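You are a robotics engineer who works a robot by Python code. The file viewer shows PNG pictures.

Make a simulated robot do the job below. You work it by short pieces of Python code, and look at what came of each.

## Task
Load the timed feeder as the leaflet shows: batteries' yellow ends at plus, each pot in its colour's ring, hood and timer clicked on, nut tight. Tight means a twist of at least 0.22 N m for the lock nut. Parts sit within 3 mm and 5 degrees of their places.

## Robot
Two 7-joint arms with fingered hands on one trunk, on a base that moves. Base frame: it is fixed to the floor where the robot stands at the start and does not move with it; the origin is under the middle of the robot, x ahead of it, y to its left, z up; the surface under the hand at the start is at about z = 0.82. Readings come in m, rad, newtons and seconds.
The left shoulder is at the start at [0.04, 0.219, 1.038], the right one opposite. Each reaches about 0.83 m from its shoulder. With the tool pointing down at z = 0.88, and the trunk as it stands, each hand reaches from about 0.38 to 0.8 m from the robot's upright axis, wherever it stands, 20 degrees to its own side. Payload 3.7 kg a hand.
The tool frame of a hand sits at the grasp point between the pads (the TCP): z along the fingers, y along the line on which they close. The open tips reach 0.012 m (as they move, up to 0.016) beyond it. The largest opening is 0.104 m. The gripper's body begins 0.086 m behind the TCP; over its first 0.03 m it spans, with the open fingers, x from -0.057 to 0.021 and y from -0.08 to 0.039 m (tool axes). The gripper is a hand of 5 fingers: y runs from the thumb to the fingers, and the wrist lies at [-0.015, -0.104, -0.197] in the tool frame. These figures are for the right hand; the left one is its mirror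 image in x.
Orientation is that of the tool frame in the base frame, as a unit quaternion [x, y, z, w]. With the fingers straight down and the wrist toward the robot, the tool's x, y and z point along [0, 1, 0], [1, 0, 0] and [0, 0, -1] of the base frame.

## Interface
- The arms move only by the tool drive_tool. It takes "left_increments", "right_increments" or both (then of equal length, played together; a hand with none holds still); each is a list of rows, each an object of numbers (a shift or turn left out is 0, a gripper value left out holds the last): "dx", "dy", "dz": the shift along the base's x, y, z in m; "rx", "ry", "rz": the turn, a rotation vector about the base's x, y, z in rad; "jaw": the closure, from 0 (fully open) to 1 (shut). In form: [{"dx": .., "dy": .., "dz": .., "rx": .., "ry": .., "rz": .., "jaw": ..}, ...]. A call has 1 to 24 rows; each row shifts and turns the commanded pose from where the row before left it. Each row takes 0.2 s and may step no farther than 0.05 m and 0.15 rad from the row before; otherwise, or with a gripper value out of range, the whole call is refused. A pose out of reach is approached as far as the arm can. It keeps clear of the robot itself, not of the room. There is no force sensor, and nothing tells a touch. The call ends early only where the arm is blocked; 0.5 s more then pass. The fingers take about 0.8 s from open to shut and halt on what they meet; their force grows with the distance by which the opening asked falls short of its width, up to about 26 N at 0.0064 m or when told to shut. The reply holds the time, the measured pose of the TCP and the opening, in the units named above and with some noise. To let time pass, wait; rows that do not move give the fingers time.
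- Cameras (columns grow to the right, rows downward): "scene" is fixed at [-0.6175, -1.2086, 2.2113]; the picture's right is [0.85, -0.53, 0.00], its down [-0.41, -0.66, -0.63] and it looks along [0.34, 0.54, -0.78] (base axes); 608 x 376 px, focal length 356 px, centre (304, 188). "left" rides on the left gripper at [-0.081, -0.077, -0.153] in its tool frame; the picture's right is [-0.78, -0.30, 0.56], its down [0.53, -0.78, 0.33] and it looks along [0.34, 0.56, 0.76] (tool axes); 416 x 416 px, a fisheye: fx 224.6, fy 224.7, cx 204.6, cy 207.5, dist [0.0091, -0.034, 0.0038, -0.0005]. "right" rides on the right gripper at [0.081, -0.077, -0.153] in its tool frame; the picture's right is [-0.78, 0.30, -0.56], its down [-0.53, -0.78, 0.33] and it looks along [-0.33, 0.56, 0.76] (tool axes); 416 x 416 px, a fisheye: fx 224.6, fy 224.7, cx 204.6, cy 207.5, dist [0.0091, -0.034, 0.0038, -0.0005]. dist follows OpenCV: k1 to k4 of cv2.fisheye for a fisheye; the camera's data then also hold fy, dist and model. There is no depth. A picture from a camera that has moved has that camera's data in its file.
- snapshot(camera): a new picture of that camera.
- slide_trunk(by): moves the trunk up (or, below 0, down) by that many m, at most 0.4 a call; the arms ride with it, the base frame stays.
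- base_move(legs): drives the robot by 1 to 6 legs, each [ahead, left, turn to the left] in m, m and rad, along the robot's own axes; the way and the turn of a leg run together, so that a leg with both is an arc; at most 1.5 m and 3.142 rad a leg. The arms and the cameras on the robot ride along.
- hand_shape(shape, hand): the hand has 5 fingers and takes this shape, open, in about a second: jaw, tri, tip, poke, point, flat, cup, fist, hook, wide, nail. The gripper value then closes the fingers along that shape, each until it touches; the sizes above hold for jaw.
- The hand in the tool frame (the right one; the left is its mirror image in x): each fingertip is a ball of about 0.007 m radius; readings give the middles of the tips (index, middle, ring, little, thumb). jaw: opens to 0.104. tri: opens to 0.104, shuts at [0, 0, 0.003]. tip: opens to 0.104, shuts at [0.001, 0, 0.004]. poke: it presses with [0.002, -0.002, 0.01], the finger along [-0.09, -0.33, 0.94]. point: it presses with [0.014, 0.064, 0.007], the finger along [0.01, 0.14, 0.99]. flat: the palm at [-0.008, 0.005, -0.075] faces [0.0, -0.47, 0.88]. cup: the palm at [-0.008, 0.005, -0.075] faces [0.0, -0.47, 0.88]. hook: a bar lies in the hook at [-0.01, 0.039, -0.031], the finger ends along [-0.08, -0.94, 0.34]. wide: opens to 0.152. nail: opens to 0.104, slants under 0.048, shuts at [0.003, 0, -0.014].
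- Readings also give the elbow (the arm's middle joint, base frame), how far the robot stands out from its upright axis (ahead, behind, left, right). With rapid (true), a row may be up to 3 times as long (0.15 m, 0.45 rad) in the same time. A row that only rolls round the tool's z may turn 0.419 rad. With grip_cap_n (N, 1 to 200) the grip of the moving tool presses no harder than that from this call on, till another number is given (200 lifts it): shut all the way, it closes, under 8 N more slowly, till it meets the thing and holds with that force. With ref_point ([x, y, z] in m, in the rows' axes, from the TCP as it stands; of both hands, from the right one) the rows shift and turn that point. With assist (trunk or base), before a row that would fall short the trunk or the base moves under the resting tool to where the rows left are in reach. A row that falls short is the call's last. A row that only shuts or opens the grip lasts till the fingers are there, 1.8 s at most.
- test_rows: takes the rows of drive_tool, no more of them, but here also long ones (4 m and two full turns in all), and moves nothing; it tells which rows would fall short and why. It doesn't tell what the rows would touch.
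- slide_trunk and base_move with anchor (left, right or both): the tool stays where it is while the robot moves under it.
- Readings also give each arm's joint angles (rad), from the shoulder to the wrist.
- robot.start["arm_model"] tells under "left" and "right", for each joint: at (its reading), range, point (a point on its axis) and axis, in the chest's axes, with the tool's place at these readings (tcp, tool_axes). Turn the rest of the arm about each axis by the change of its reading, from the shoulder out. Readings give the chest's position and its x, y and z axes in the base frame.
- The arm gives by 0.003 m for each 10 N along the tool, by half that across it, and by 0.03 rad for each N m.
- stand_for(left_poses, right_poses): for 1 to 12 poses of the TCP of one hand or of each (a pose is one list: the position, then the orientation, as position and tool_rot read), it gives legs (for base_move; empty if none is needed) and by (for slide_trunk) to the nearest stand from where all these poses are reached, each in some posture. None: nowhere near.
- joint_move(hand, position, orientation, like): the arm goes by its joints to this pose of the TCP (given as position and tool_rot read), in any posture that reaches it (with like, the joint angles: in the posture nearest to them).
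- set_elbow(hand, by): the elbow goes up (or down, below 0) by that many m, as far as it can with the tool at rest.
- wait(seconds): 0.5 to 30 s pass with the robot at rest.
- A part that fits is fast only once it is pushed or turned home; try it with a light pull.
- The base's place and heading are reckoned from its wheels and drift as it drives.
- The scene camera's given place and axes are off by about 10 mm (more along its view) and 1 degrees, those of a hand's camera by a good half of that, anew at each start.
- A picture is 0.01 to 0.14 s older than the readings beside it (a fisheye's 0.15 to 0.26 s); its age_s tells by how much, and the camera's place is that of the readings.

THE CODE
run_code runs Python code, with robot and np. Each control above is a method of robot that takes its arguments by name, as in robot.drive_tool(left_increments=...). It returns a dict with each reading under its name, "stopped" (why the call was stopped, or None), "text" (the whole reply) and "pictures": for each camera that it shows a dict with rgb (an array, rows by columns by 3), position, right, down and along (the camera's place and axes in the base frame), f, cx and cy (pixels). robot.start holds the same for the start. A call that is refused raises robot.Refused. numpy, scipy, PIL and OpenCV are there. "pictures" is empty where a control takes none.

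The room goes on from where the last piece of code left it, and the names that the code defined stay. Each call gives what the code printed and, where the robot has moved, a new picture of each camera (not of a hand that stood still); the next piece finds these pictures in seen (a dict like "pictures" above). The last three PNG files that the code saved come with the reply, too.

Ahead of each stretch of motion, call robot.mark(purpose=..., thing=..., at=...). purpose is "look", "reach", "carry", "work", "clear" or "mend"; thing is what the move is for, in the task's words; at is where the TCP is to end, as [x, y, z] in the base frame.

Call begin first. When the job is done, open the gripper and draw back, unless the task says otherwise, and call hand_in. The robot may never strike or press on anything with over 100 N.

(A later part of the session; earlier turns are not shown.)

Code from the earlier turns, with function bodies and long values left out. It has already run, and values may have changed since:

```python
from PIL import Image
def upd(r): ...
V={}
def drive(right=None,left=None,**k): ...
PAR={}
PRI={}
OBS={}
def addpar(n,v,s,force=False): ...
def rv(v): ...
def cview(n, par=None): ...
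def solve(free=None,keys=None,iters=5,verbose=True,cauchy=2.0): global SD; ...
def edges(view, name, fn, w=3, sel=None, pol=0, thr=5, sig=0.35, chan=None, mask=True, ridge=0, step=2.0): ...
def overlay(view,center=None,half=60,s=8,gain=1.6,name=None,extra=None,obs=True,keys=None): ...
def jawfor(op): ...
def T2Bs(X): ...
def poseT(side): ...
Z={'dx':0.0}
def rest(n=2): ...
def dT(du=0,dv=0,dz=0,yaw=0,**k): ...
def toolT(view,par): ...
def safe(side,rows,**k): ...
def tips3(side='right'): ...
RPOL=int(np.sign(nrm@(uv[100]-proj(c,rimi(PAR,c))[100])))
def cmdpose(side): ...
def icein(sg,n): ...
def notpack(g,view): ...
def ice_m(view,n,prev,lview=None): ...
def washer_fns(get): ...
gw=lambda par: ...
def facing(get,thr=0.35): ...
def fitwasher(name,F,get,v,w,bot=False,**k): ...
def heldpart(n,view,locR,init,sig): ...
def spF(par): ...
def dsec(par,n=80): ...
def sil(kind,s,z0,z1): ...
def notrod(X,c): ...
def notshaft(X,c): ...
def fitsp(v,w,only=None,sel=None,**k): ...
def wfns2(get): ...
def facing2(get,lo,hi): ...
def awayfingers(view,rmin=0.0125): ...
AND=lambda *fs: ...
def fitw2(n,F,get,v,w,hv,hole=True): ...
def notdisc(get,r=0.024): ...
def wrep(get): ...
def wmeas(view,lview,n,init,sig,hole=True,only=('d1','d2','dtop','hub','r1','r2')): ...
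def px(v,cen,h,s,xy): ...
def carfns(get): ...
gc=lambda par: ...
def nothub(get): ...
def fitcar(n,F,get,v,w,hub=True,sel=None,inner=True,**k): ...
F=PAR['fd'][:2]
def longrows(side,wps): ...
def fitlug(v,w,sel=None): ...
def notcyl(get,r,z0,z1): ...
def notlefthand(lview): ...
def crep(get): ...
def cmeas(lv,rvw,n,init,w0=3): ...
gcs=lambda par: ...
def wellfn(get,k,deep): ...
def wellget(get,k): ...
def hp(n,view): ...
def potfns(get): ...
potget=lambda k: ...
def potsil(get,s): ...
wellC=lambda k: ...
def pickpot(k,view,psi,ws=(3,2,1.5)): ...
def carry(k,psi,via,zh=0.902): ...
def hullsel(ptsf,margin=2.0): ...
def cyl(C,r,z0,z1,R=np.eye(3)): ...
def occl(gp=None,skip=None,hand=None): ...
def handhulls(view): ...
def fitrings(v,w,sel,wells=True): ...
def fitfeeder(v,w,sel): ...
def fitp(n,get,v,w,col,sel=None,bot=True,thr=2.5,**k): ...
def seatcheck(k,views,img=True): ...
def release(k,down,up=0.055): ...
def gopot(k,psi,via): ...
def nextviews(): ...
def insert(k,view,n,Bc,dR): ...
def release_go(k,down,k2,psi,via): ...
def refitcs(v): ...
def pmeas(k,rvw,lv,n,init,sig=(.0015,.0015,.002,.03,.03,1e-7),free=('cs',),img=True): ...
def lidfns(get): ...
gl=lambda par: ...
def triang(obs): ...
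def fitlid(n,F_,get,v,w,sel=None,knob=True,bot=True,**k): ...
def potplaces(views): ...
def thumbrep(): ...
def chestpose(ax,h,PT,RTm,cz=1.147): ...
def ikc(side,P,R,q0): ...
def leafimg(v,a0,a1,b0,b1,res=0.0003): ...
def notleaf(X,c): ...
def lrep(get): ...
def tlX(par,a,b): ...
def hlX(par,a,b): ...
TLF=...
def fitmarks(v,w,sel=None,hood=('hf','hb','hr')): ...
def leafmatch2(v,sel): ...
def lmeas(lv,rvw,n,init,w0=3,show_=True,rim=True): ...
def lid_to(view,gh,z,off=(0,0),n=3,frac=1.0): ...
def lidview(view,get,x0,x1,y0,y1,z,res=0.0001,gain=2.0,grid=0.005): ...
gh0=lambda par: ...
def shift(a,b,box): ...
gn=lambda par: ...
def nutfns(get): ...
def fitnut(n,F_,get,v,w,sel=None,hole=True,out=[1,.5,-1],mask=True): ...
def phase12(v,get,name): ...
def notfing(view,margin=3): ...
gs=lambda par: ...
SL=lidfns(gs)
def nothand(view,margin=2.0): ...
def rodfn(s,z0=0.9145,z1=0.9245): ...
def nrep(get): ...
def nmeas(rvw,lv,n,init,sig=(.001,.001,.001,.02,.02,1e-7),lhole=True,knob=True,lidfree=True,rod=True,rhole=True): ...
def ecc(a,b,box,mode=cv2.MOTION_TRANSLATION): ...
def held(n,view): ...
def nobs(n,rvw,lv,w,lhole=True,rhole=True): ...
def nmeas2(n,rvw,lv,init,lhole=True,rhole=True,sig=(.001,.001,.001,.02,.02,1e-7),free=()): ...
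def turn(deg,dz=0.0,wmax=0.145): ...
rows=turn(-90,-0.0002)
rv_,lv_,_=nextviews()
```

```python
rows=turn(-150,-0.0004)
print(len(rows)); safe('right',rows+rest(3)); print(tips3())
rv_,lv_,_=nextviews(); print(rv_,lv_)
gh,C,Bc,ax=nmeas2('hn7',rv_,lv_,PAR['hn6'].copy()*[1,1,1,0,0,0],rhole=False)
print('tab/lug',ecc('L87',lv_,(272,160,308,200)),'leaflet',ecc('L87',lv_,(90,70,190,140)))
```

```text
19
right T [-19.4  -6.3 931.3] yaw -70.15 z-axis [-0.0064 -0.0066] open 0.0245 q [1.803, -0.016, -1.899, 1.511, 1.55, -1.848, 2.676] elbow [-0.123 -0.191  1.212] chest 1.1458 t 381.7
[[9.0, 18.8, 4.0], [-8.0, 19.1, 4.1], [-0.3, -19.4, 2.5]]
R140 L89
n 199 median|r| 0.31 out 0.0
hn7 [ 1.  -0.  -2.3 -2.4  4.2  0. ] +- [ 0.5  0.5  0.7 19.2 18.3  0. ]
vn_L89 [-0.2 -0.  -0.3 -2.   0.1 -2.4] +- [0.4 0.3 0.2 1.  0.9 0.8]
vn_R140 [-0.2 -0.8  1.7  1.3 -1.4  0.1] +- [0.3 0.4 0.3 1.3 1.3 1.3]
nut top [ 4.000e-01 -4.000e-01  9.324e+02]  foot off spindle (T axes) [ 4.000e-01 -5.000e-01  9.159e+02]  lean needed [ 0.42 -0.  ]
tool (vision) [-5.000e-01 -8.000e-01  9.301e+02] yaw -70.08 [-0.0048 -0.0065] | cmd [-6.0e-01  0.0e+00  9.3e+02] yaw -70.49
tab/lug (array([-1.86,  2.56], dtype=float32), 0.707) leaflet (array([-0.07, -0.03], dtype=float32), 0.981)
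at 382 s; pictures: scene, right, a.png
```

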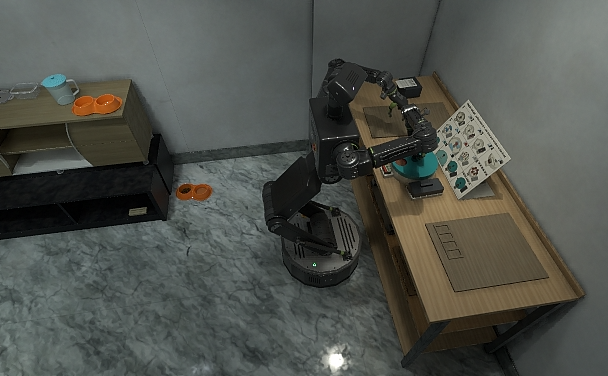

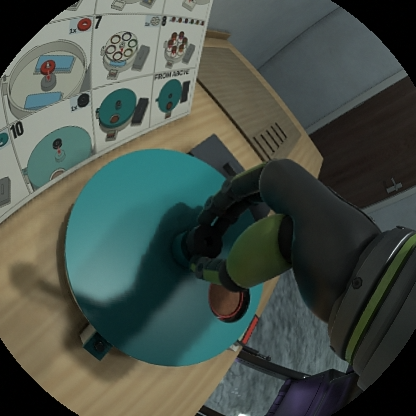

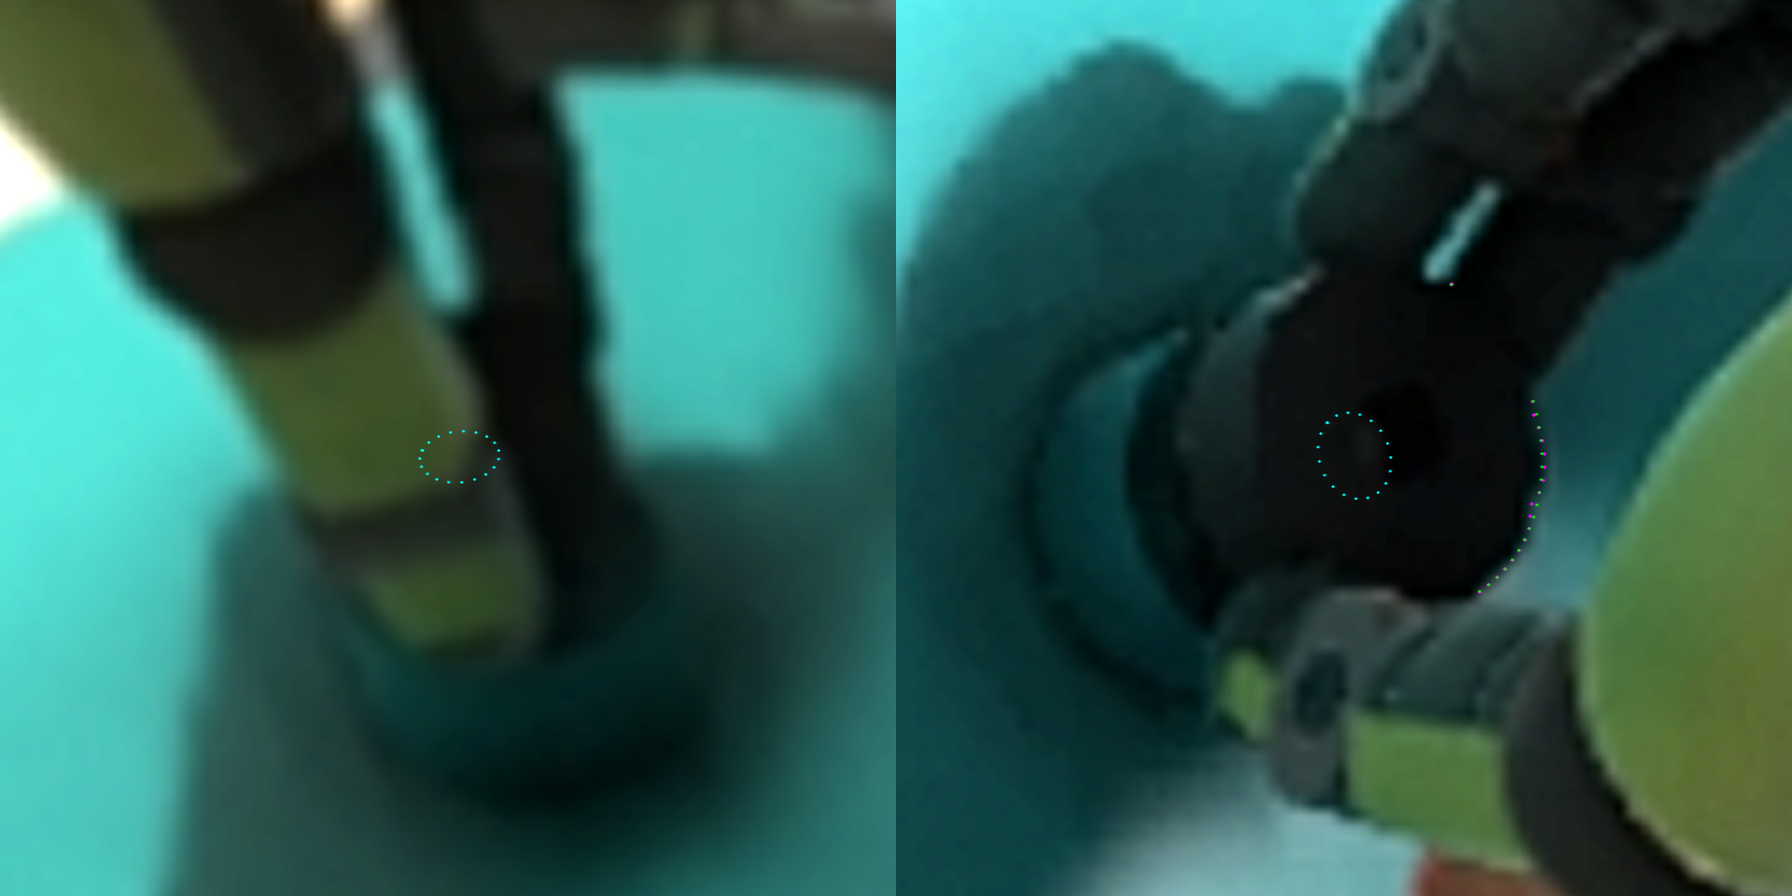

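```python
def feedercheck(lv,rvw,plot=True):
    # pose of the whole feeder against the leaflet, from lid, window, timer
    old={k:(PAR[k].copy(),PRI[k]) for k in('fd','ls')}; keep=dict(OBS); OBS.clear()
    addpar('fm',[0,0,0],[.003,.003,.05],force=True)
    def wrap(fn):
        def f(par,c):
            m=par['fm']; return (fn(par,c)-np.r_[F,0])@rv([0,0,m[2]]).T+np.r_[F+m[:2],0]
        return f
    W={k:wrap(f) for k,f in SL.items()}; nh=nothand(rvw); nl=notcyl(gs,0.117,0,-0.0225)
    for w in (4,3,2,1.5):
        for v in (lv,rvw):
            s=nh if v==lv else None
            fitlid('ls',W,gs,v,w,sel=s,knob=False,bot=False); OBS.pop((v,'lstopn'),None)
            leafmatch2(v,AND(notcyl(gs,0.117,0,-0.06),nh) if v==lv else notcyl(gs,0.117,0,-0.06))
            for e,(f,ch) in TLF.items(): edges(v,'tl'+e,wrap(f),w=min(w,2.5),thr=8,step=1.5,chan=ch,pol=-RPOL,sel=AND(nl,nh) if v==lv else nl)
        solve(free=lambda m:m in('fm','vn_'+lv,'vn_'+rvw),verbose=False)
    m=PAR['fm']; print('feeder moved (mm) %s, turned %.2f deg +- %.2f'%((m[:2]*1000).round(1),np.degrees(m[2]),np.degrees(SD['fm'][2])))
    if plot: Image.fromarray(np.hstack([overlay(lv,(300,130),115,4,1.3),overlay(rvw,(190,230),230,2,1.4)])).save('b.png')
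    OBS.clear(); OBS.update(keep); return m.copy()
feedercheck('L88','R139',False); feedercheck(lv_,rv_)
```

```text
feeder moved (mm) [0.  0.9], turned 0.37 deg +- 0.08
feeder moved (mm) [0.1 0.3], turned -0.29 deg +- 0.15
at 382 s; pictures: b.png
```

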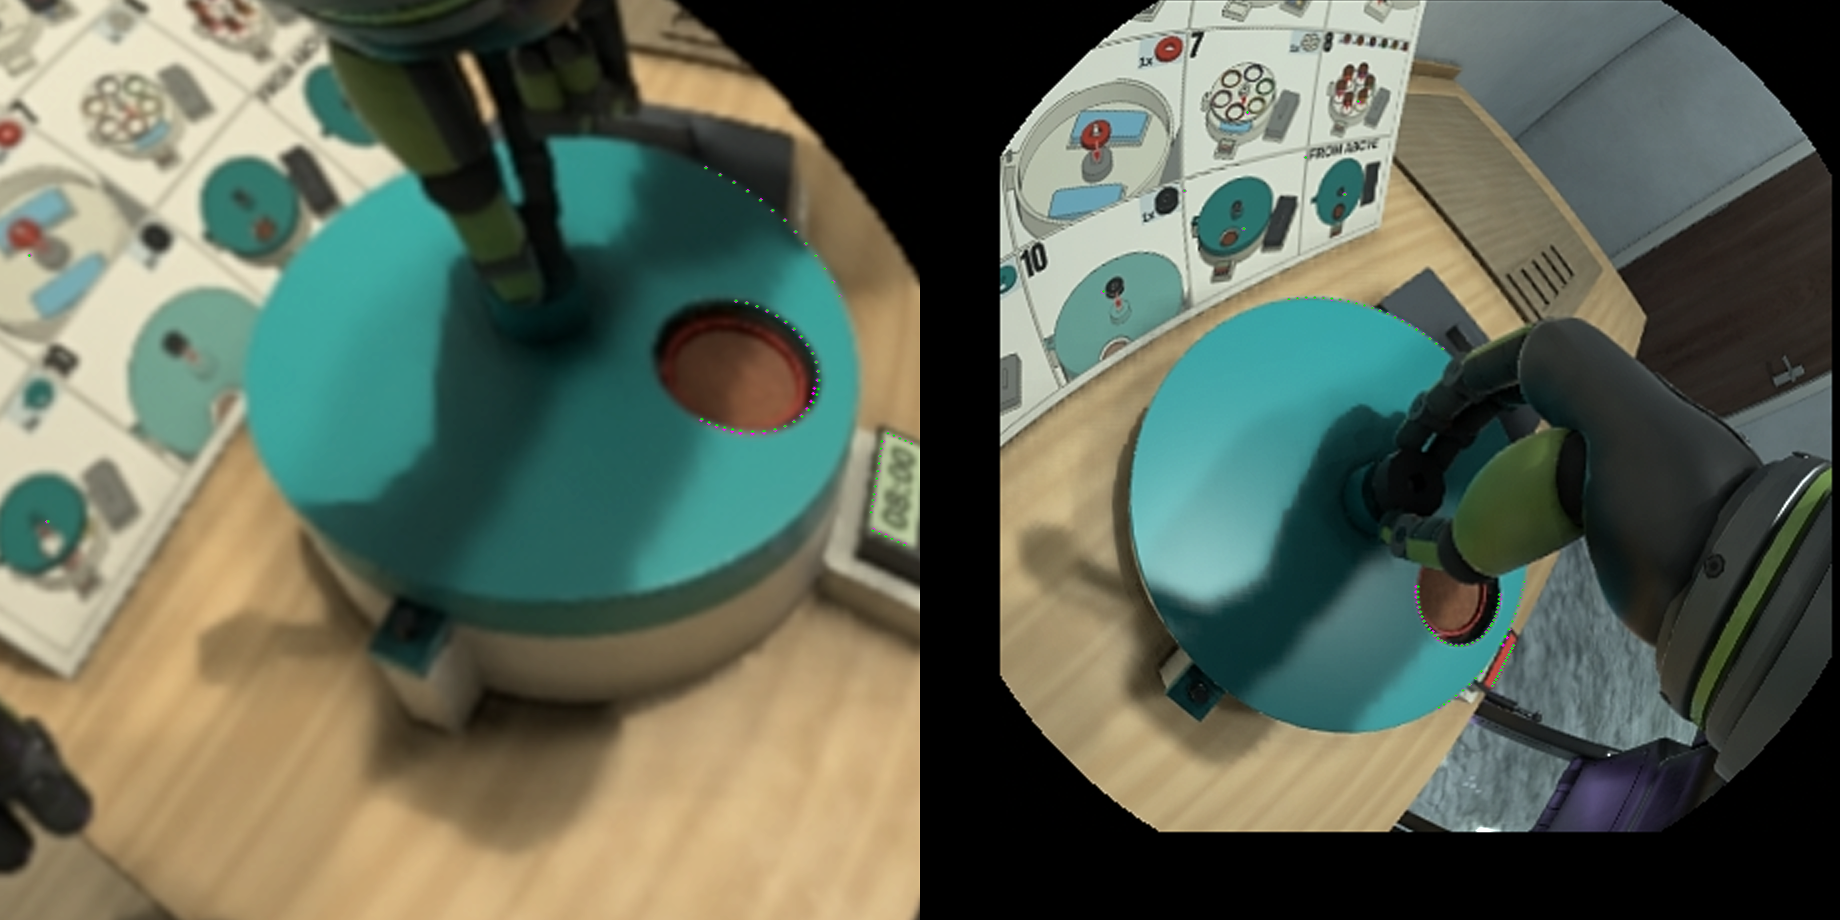

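```python
def roll(deg,wmax=0.28):
    n=int(np.ceil(abs(np.radians(deg))/wmax+1.2)); w=np.ones(n)
    if n>=5: w[0]=w[-1]=0.5; w[1]=w[-2]=0.9
    w/=w.sum(); return [dict(rz=float(np.radians(deg)*k)) for k in w]
rows=[dT(0,0,0.0012,jaw=jawfor(0.052))]+roll(240)
print(len(rows)); safe('right',rows+rest(2)); print(tips3())
rv_,lv_,_=nextviews(); print(rv_,lv_)
gh,C,Bc,ax=nmeas2('hn8',rv_,lv_,[0,0,-0.002,0,0,0],rhole=False,sig=(.0015,.0015,.002,.01,.01,1e-7))
```

```text
18
right T [-20.4  -6.7 933.1] yaw 169.91 z-axis [-0.0025  0.007 ] open 0.0521 q [1.595, 0.105, -1.681, 0.998, 2.225, -1.796, -2.033] elbow [-0.115 -0.229  1.149] chest 1.1461 t 386.0
[[8.4, 32.8, 4.6], [-7.8, 32.8, 4.7], [-0.1, -34.8, 2.5]]
R141 L90
n 276 median|r| 0.4 out 0.0
hn8 [ 0.  -0.9  0.6  3.9 -0.4  0. ] +- [0.2 0.2 0.3 9.6 9.3 0. ]
vn_L90 [-0.1  0.1  0.1 -1.8  0.5 -2.4] +- [0.4 0.3 0.2 1.  0.9 0.8]
vn_R141 [-0.   0.5  2.2 -2.6 -1.  -0.9] +- [0.3 0.3 0.2 1.2 1.3 1.3]
nut top [ -1.7   1.2 930.5]  foot off spindle (T axes) [ -1.6   1.3 914. ]  lean needed [-0.39  0.25]
tool (vision) [ -2.6   1.4 931.1] yaw 169.88 [0.0005 0.0071] | cmd [-1.300e+00 -2.000e-01  9.313e+02] yaw 170.09
at 386 s; pictures: scene, right, a.png
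```

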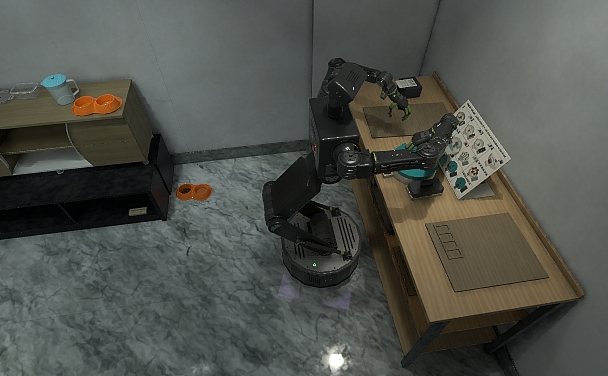

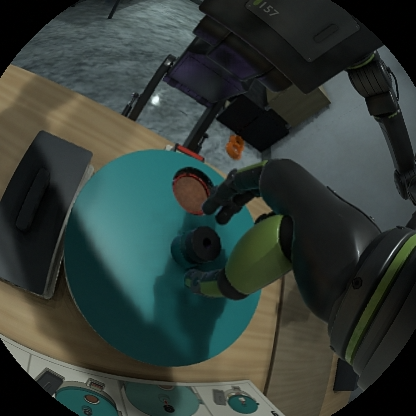

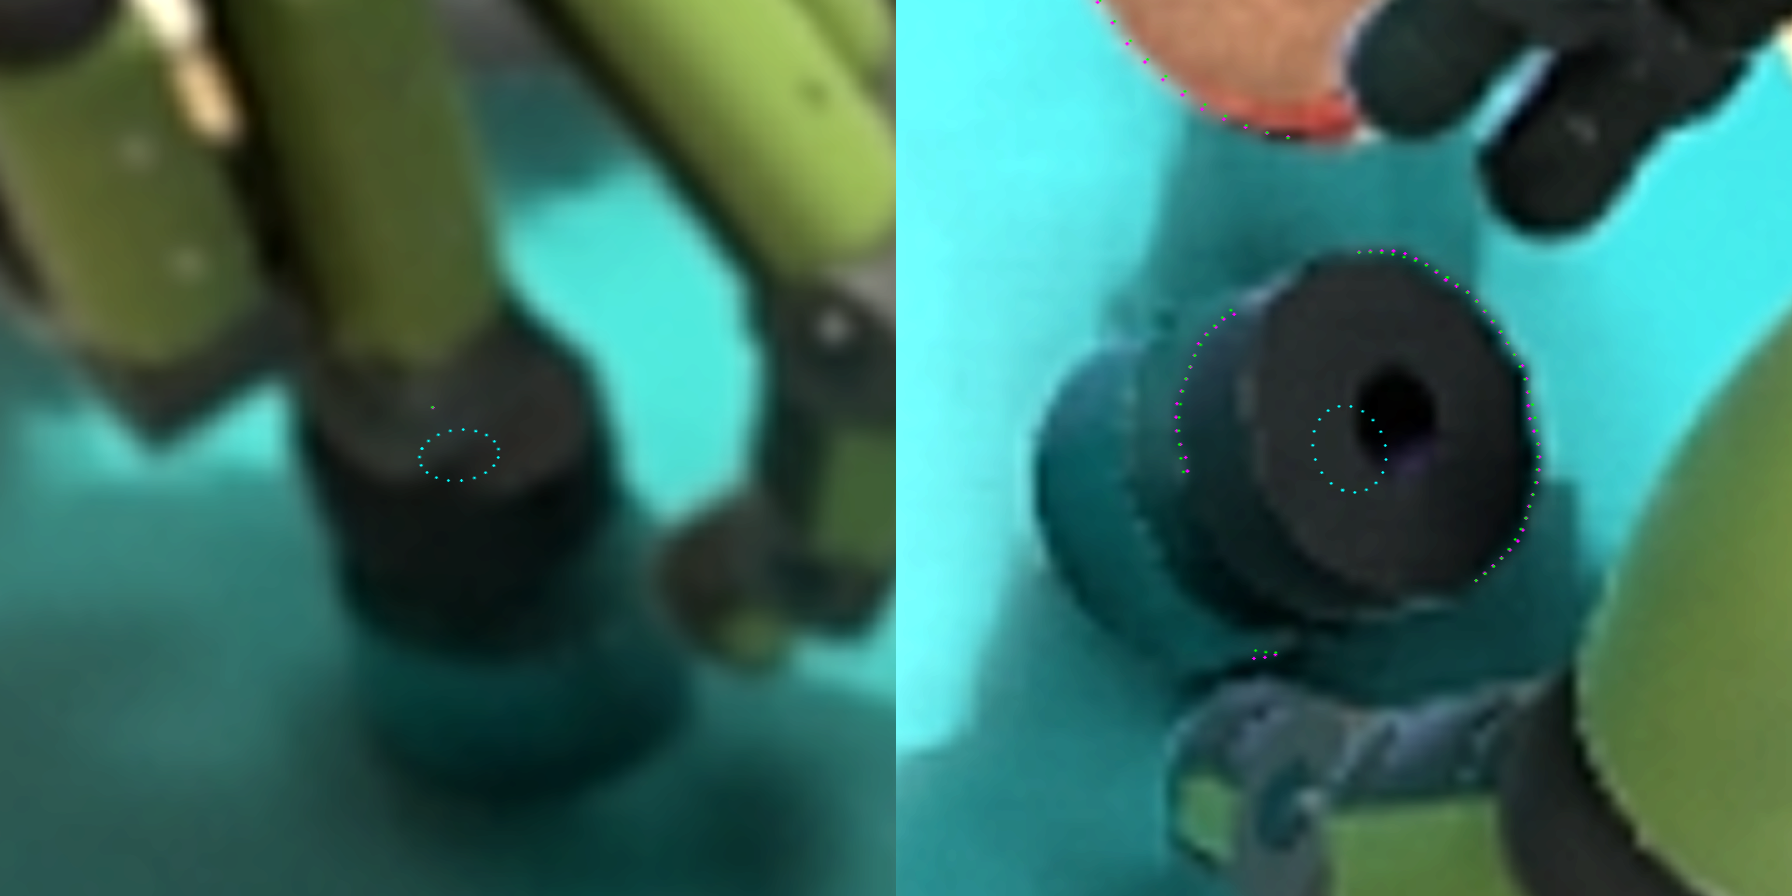

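```python
def nutz(rvw,z0,plot=None,hole=True,knob=True):
    OBS.clear(); n='nz_'+rvw; addpar(n,[z0],[0.003],force=True); cview(rvw)
    S=spF(PAR)[:2].copy(); g=lambda par:(np.r_[S,par[n][0]],np.eye(3)); HN=nutfns(g); nn=notcyl(g,0.017,0,-0.012)
    def nf(X,c):
        P,R=toolT(rvw,PAR); t=V[rvw]['tips'][[0,1,4]]; Xl=(X-P)@R
        return np.min([np.hypot(*(Xl[:,:2]-q[:2]).T) for q in t],0)>0.0085
    for w in (3,2,1.5,1.2):
        fitlid('ls',SL,gs,rvw,w,bot=False,sel=nn,knob=knob)
        for k in('lshole','lskb','lstopn'): OBS.pop((rvw,k),None)
        edges(rvw,n+'top',HN['top'],w=w,thr=5,step=1,chan=[-.5,1,.5],pol=RPOL,sel=AND(facing2(g,-2,-0.1),nf),mask=False)
        edges(rvw,n+'bot',HN['bot'],w=w,thr=6,step=1,chan=[-.5,1,.5],pol=RPOL,sel=AND(facing2(g,0.3,2),nf),mask=False)
        solve(free=lambda m:m in(n,'vn_'+rvw),verbose=False)
    P,R=toolT(rvw,PAR); print(rvw,'nut top %.2f'%(PAR[n][0]*1000),'+- %.2f'%(SD[n][0]*1000),'nut in tool',(R.T@(g(PAR)[0]-P)*1000).round(1),'tool off axis',((P[:2]-S)*1000).round(1),'yaw %.2f'%np.degrees(np.arctan2(R[1,1],R[0,1])),{k[1][-3:]:len(o['idx']) for k,o in OBS.items()})
    if plot: overlay(rvw,np.r_[F,0.925],45,10,2.2,name=plot)
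    return PAR[n][0]
for v in ('R137','R138','R139','R140','R141'): nutz(v,0.933,plot='a.png' if v=='R141' else None)
```

```text
R137 nut top 933.20 +- 0.21 nut in tool [ 0.3 -0.2 -1.8] tool off axis [-0.2  0.3] yaw 169.77 {'top': 18, 'win': 39, 'skt': 6, 'bot': 15}
R138 nut top 932.67 +- 0.19 nut in tool [ 0.1  0.2 -2.4] tool off axis [0.2 0.1] yaw 169.80 {'top': 18, 'win': 38, 'skt': 14, 'bot': 15}
R139 nut top 932.44 +- 0.19 nut in tool [-0.3 -0.3 -2. ] tool off axis [-0.2  0.4] yaw 80.27 {'top': 19, 'win': 70, 'skt': 23, 'bot': 9}
R140 nut top 932.52 +- 0.27 nut in tool [ 1.1 -0.4 -2.6] tool off axis [-0.8 -0.8] yaw -70.08 {'top': 20, 'win': 33, 'skt': 0, 'bot': 0}
R141 nut top 932.49 +- 0.23 nut in tool [ 0.8 -2.  -1.1] tool off axis [-1.9  1.2] yaw 169.84 {'top': 37, 'win': 40, 'skt': 0, 'bot': 15}
at 386 s; pictures: a.png
```

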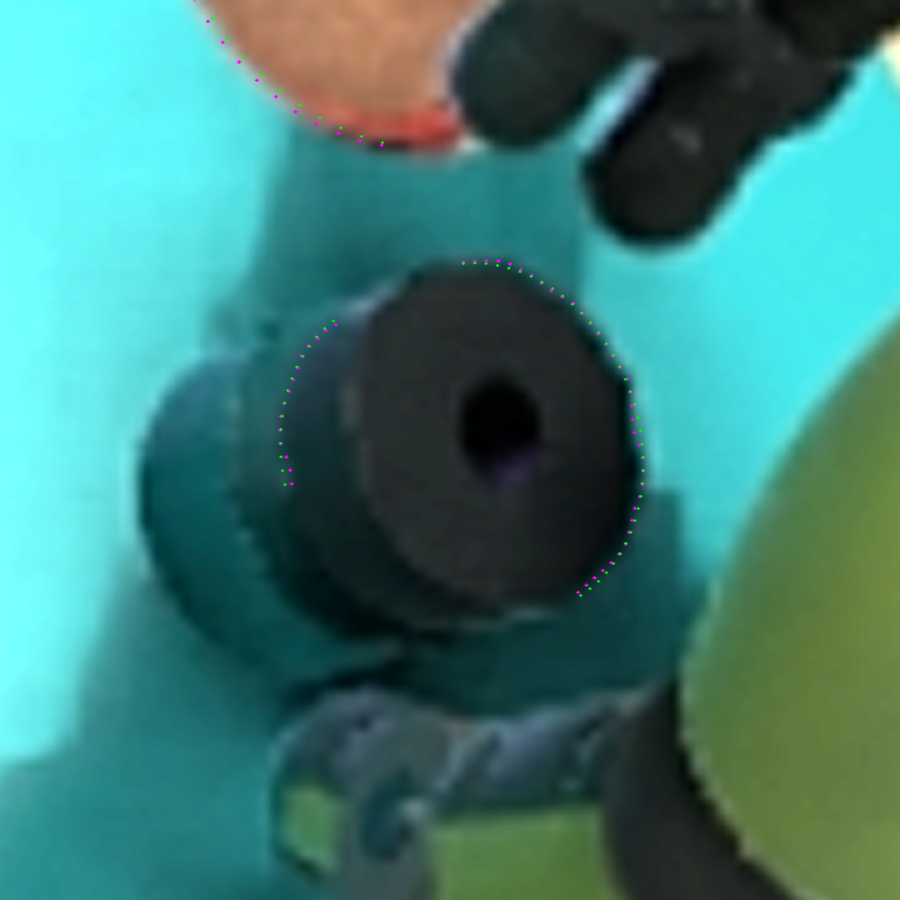

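```python
def grip(corr=(0,0,0),cap=11,ask=0.019):
    return drive(right=[dT(corr[0],corr[1],corr[2],jaw=jawfor(0.036)),dict(Z,jaw=jawfor(ask))]+rest(1),grip_cap_n=cap)
grip((0.0012,-0.0008,-0.0006)); print(tips3())
rows=turn(-240,-0.0008,wmax=0.2)
rows=[dT(-0.0005,0.0005,-0.0015)]+roll(-240,0.21)
print(len(rows)); t=robot.test_rows(right_increments=rows); print(t['text'][:80])
drive(right=rows); drive(right=rest(2)); print(tips3())
rv_,lv_,_=nextviews(); print(rv_,lv_)
nutz(rv_,0.932,plot='a.png'); feedercheck(lv_,rv_)
```

```text
right T [-18.2  -7.6 931.2] yaw 169.82 z-axis [-0.0017  0.0043] open 0.0251 q [1.592, 0.105, -1.681, 0.991, 2.222, -1.796, -2.037] elbow [-0.114 -0.229  1.152] chest 1.1461 t 387.6
[[9.1, 18.5, 4.0], [-8.9, 18.8, 3.5], [0.1, -20.5, 3.2]]
23
every row is in reach
right fingertips at the last pose, as now bent (base frame
right T [-17.9  -7.8 929.2] yaw -70.25 z-axis [-0.001  -0.0025] open 0.024 q [1.82, -0.023, -1.93, 1.513, 1.569, -1.817, 2.681] elbow [-0.124 -0.187  1.22 ] chest 1.148 t 392.6
right T [-17.9  -7.8 929.1] yaw -70.08 z-axis [-0.0015 -0.0026] open 0.024 q [1.82, -0.023, -1.93, 1.513, 1.569, -1.815, 2.679] elbow [-0.124 -0.187  1.22 ] chest 1.1481 t 393.0
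[[9.1, 18.5, 4.0], [-7.9, 18.3, 4.1], [0.1, -20.5, 3.2]]
R142 L91
R142 nut top 931.82 +- 0.28 nut in tool [ 0.9 -1.1 -3.1] tool off axis [-0.4 -1.3] yaw -70.06 {'top': 19, 'win': 33, 'skt': 0, 'bot': 0}
feeder moved (mm) [0.4 0.5], turned -0.11 deg +- 0.15
at 393 s; pictures: scene, right, a.png, b.png
```

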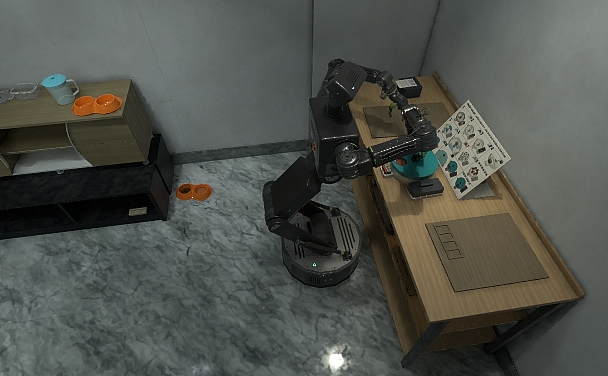

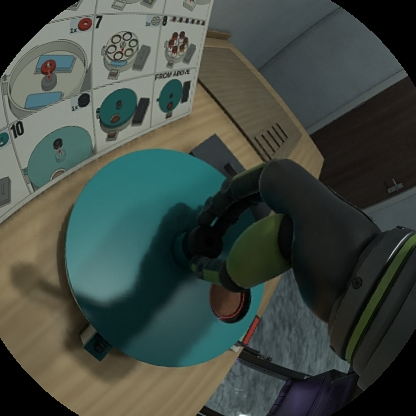

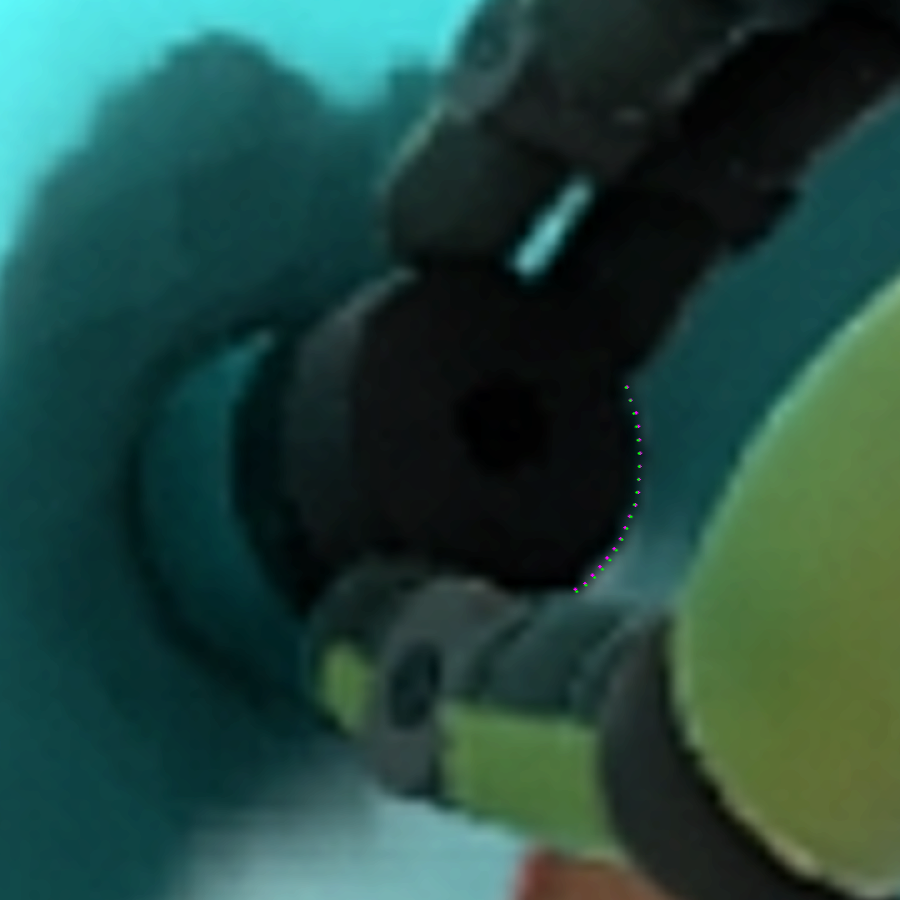

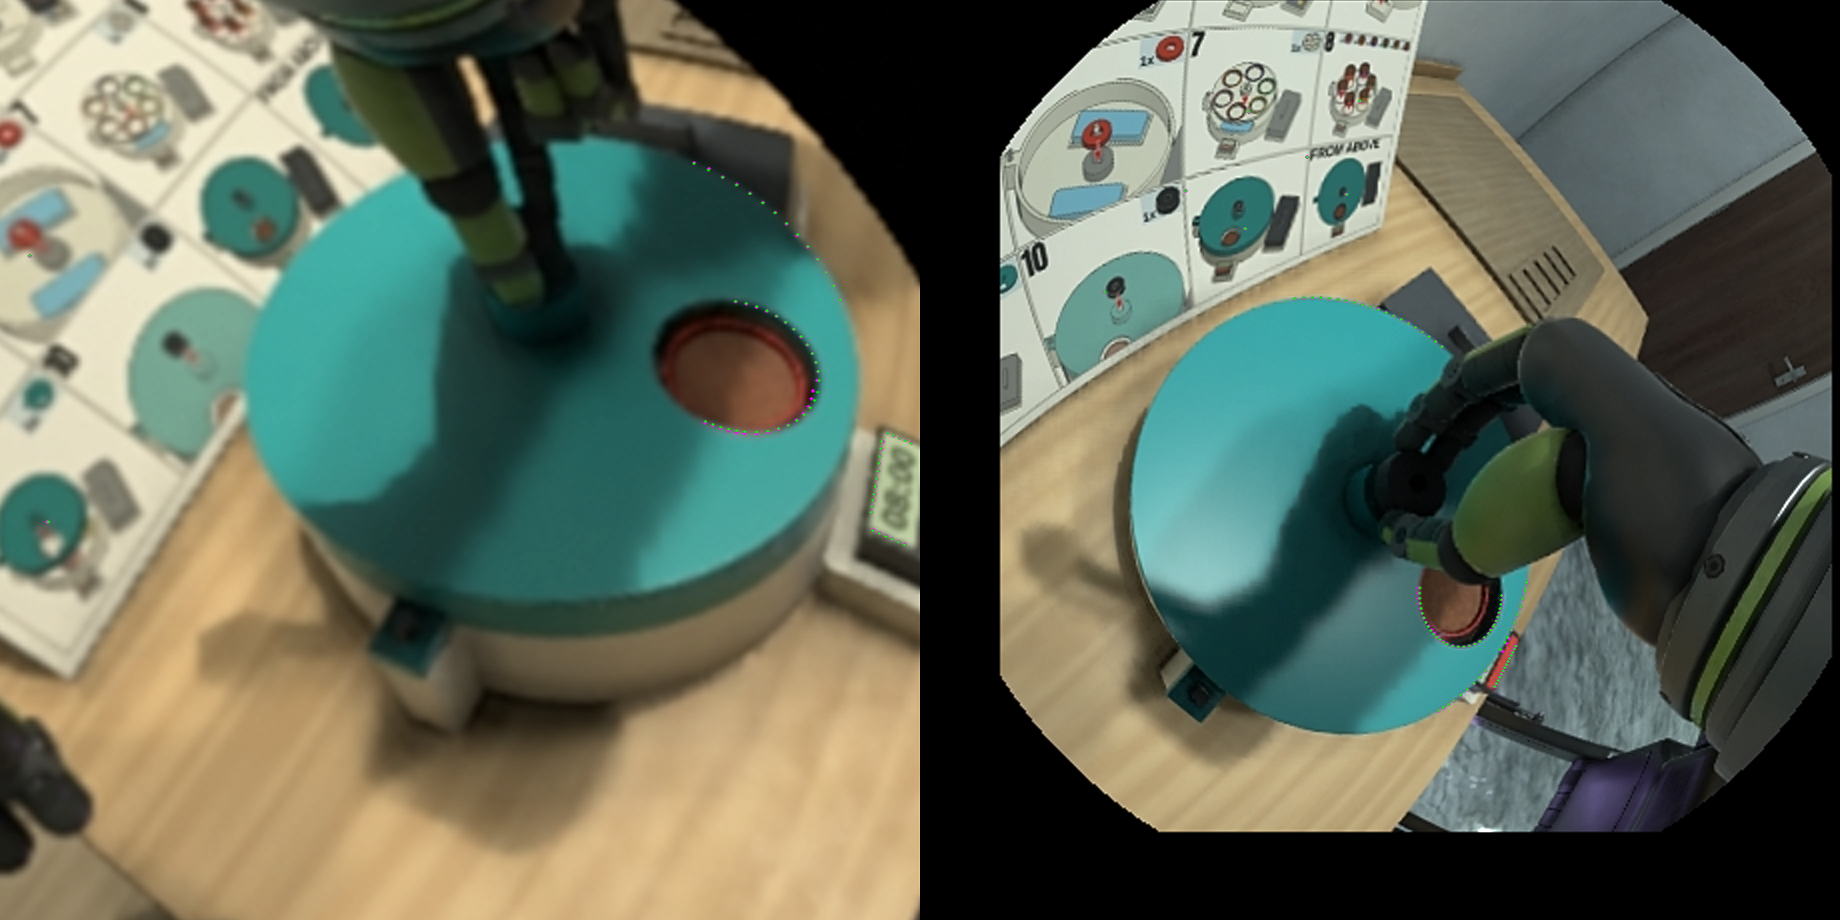

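```python
rows=[dT(0,0,0.0012,jaw=jawfor(0.050))]+roll(240)
safe('right',rows+rest(2))
rv_,lv_,_=nextviews(); print(rv_,lv_)
zt=nutz(rv_,0.9318,plot='a.png')
```

```text
right T [-19.1  -8.  930.4] yaw 169.96 z-axis [-0.0038 -0.0015] open 0.0503 q [1.573, 0.098, -1.658, 0.981, 2.194, -1.813, -2.033] elbow [-0.115 -0.227  1.149] chest 1.1502 t 397.2
R143 L92
R143 nut top 931.41 +- 0.18 nut in tool [ 0.1 -0.1 -1.5] tool off axis [-0.1  0.1] yaw 169.85 {'top': 37, 'win': 39, 'skt': 8, 'bot': 15}
at 397 s; pictures: scene, right, a.png
```

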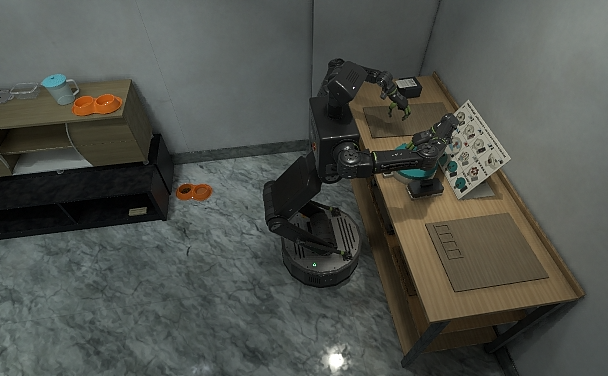

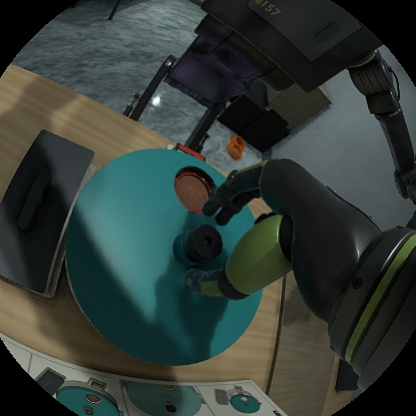

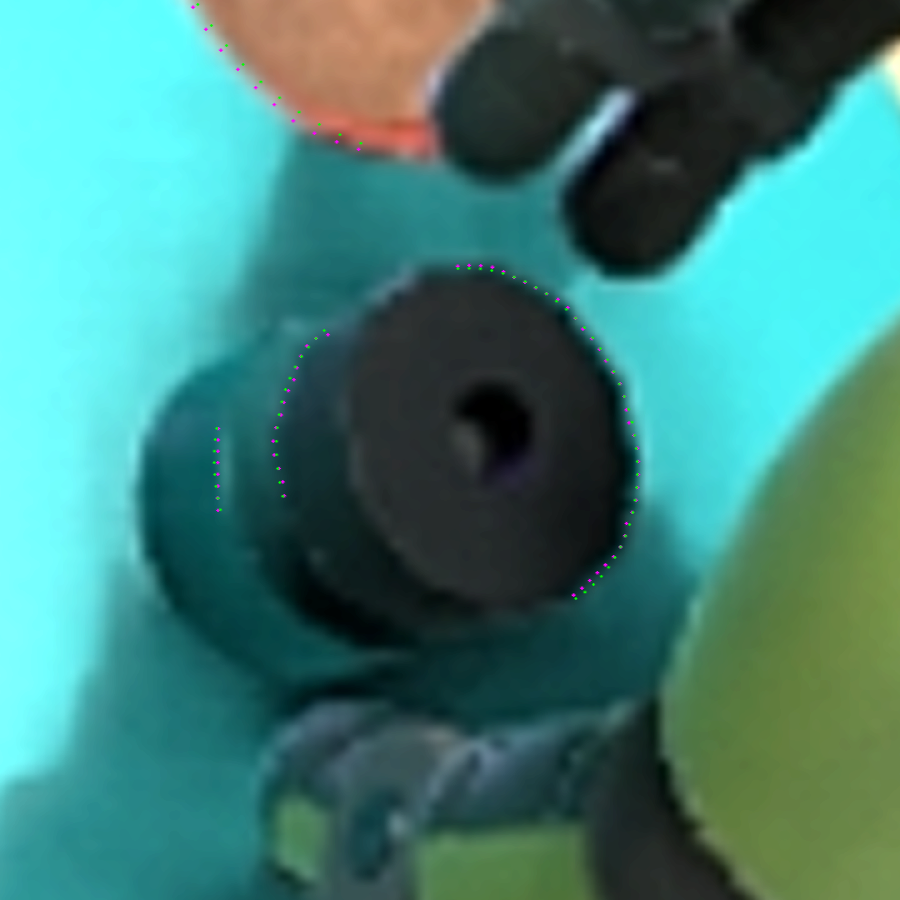

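```python
grip((0,0,-0.0005),cap=8)
rows=[dT(0,0,-0.0012)]+roll(-240,0.21)
drive(right=rows); print(tips3())
rv_,lv_,_=nextviews(); m=feedercheck(lv_,rv_,False)
assert abs(np.degrees(m[2]))<1.5
rows=[dT(0,0,0.0008,jaw=jawfor(0.050))]+roll(240)
safe('right',rows+rest(2))
rv_,lv_,_=nextviews(); print(rv_,lv_)
zt=nutz(rv_,0.9305,plot='a.png')
```

```text
right T [-19.   -7.8 929. ] yaw 169.81 z-axis [-0.0025 -0.0005] open 0.0255 q [1.571, 0.101, -1.658, 0.986, 2.192, -1.81, -2.032] elbow [-0.118 -0.226  1.149] chest 1.1502 t 399.4
right T [-18.1  -8.5 928.2] yaw -70.05 z-axis [-0.0036 -0.0035] open 0.0256 q [1.829, -0.024, -1.946, 1.517, 1.58, -1.801, 2.679] elbow [-0.125 -0.189  1.224] chest 1.1487 t 404.4
[[8.2, 18.3, 4.3], [-8.7, 17.7, 4.2], [-0.2, -21.4, 2.7]]
Traceback (most recent call last):
  File "code148", line 5, in sel
    for pts in ptsf():
               ~~~~^^
  File "code218", line 1, in <lambda>
    def nothand(view,margin=2.0): return hullsel(lambda:handhulls(view),margin)
                                                        ~~~~~~~~~^^^^^^
  File "code148", line 21, in handhulls
    P,R=toolT(view,PAR); sx=1 if V[view]['cam']=='right' else -1; t=V[view]['tips']
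        ~~~~~^^^^^^^^^^
  File "code34", line 5, in toolT
    vn=par['vn_'+view]; Rc=camR(p); dR=Rc@rv(vn[3:])@Rc.T; Pt=p['position']+Rc@vn[:3]+dR@(Pt-p['position']); Rt=dR@Rt
       ~~~^^^^^^^^^^^^
KeyError: 'vn_R144'
at 404 s; pictures: scene, right
```

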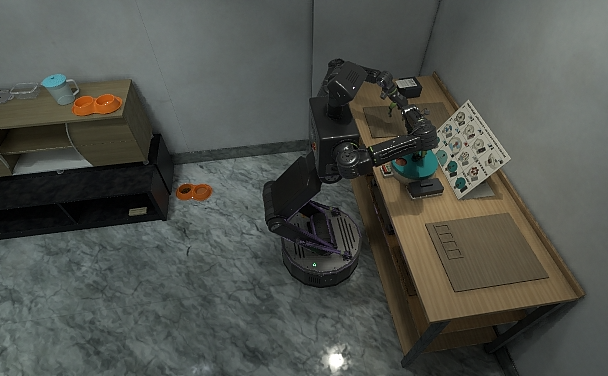

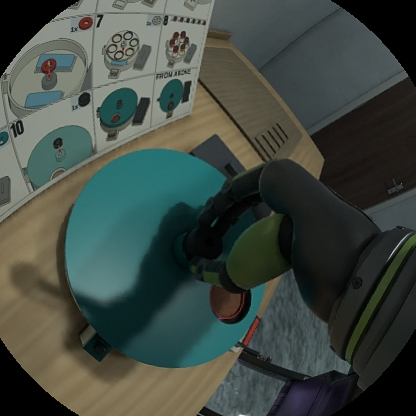

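```python
_nv=nextviews
def nextviews():
    a,b,c=_nv(); cview(a); cview(b); return a,b,c
cview(rv_); cview(lv_); m=feedercheck(lv_,rv_,False); nutz(rv_,0.9305)
assert abs(np.degrees(m[2]))<1.5
rows=[dT(0,0,0.0008,jaw=jawfor(0.050))]+roll(240)
safe('right',rows+rest(2))
rv_,lv_,_=nextviews(); print(rv_,lv_)
zt=nutz(rv_,0.9305,plot='a.png')
```

```text
feeder moved (mm) [0.5 0.7], turned -0.10 deg +- 0.15
R144 nut top 931.13 +- 0.28 nut in tool [ 0.8 -1.8 -3.5] tool off axis [-0.2 -2. ] yaw -70.01 {'top': 19, 'win': 34, 'skt': 0, 'bot': 0}
right T [-17.9  -6.9 929.7] yaw 169.54 z-axis [-0.0048  0.0021] open 0.0494 q [1.576, 0.099, -1.67, 0.983, 2.204, -1.801, -2.037] elbow [-0.114 -0.222  1.147] chest 1.1493 t 409.5
R145 L94
R145 nut top 930.16 +- 0.17 nut in tool [ 0.5 -0.1 -0.8] tool off axis [-0.   0.5] yaw 169.45 {'top': 37, 'win': 39, 'skt': 10, 'bot': 14}
at 410 s; pictures: scene, right, a.png
```

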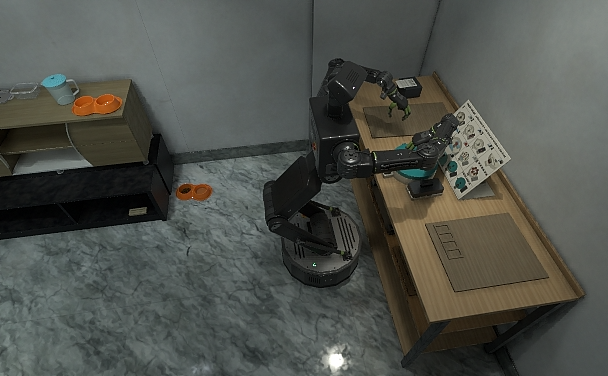

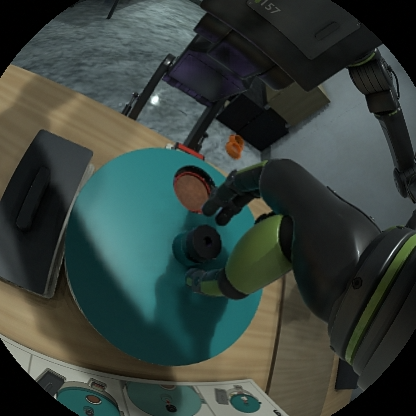

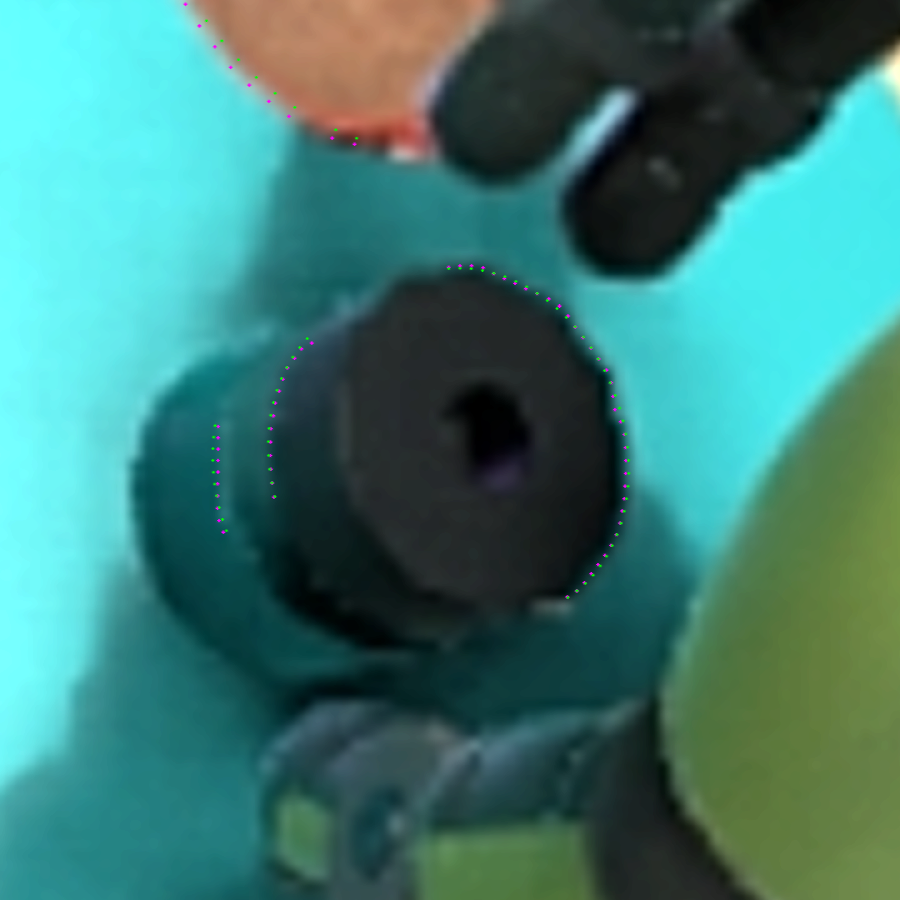

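```python
def cmdyaw(side='right'):
    return PSI[0]
PSI=[170.0]
def twist(rvw):
    P,R=toolT(rvw,PAR); y=np.degrees(np.arctan2(R[1,1],R[0,1])); d=(y-PSI[0]+180)%360-180
    print('   hand lags by %.2f deg; tips'%d,tips3(),'reading %.2f'%((np.degrees(np.arctan2(poseT('right')[1][1,1],poseT('right')[1][0,1]))-PSI[0]+180)%360-180)); return d
grip((0,0,-0.0008),cap=7)
for k in range(3):
    rows=([dT(0,0,-0.0010)] if k==0 else [])+roll(-80,0.21); PSI[0]-=80
    robot_r=robot.drive_tool(right_increments=rows+rest(1)); upd(robot_r)
    rv_,lv_,_=nextviews(); m=feedercheck(lv_,rv_,False); nutz(rv_,0.9297); d=twist(rv_)
    if abs(np.degrees(m[2]))>1.2 or d>0.6: break
print(PSI)
overlay(rv_,np.r_[F,0.925],45,10,2.5,name='a.png');
```

```text
right T [-18.5  -7.3 927.4] yaw 169.44 z-axis [-0.0033  0.0023] open 0.0266 q [1.574, 0.099, -1.67, 0.983, 2.203, -1.798, -2.035] elbow [-0.114 -0.222  1.147] chest 1.1493 t 411.4
feeder moved (mm) [-0.1  1.1], turned 0.28 deg +- 0.09
R146 nut top 930.00 +- 0.17 nut in tool [ 0.8 -0.7 -2.7] tool off axis [0.9 0.6] yaw 89.80 {'top': 19, 'win': 70, 'skt': 22, 'bot': 22}
   hand lags by -0.20 deg; tips [[9.2, 19.1, 4.3], [-7.4, 17.7, 4.0], [0.7, -22.6, 2.8]] reading -0.16
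feeder moved (mm) [-0.4  2.1], turned -0.37 deg +- 0.10
R147 nut top 930.35 +- 0.27 nut in tool [ 1.4 -0.7 -2.9] tool off axis [ 0.9 -1.2] yaw 9.75 {'top': 18, 'win': 19, 'skt': 0, 'bot': 0}
   hand lags by -0.25 deg; tips [[9.2, 19.1, 4.3], [-7.4, 17.7, 4.0], [0.1, -20.6, 3.9]] reading -0.28
feeder moved (mm) [0.1 0.3], turned -0.08 deg +- 0.15
R148 nut top 930.52 +- 0.28 nut in tool [ 1.9 -1.6 -3.9] tool off axis [-1.2 -2.2] yaw -70.09 {'top': 18, 'win': 33, 'skt': 0, 'bot': 2}
   hand lags by -0.09 deg; tips [[9.2, 19.1, 4.3], [-7.4, 17.7, 4.0], [-0.1, -21.2, 3.0]] reading -0.06
[-70.0]
at 418 s; pictures: scene, right, a.png
```

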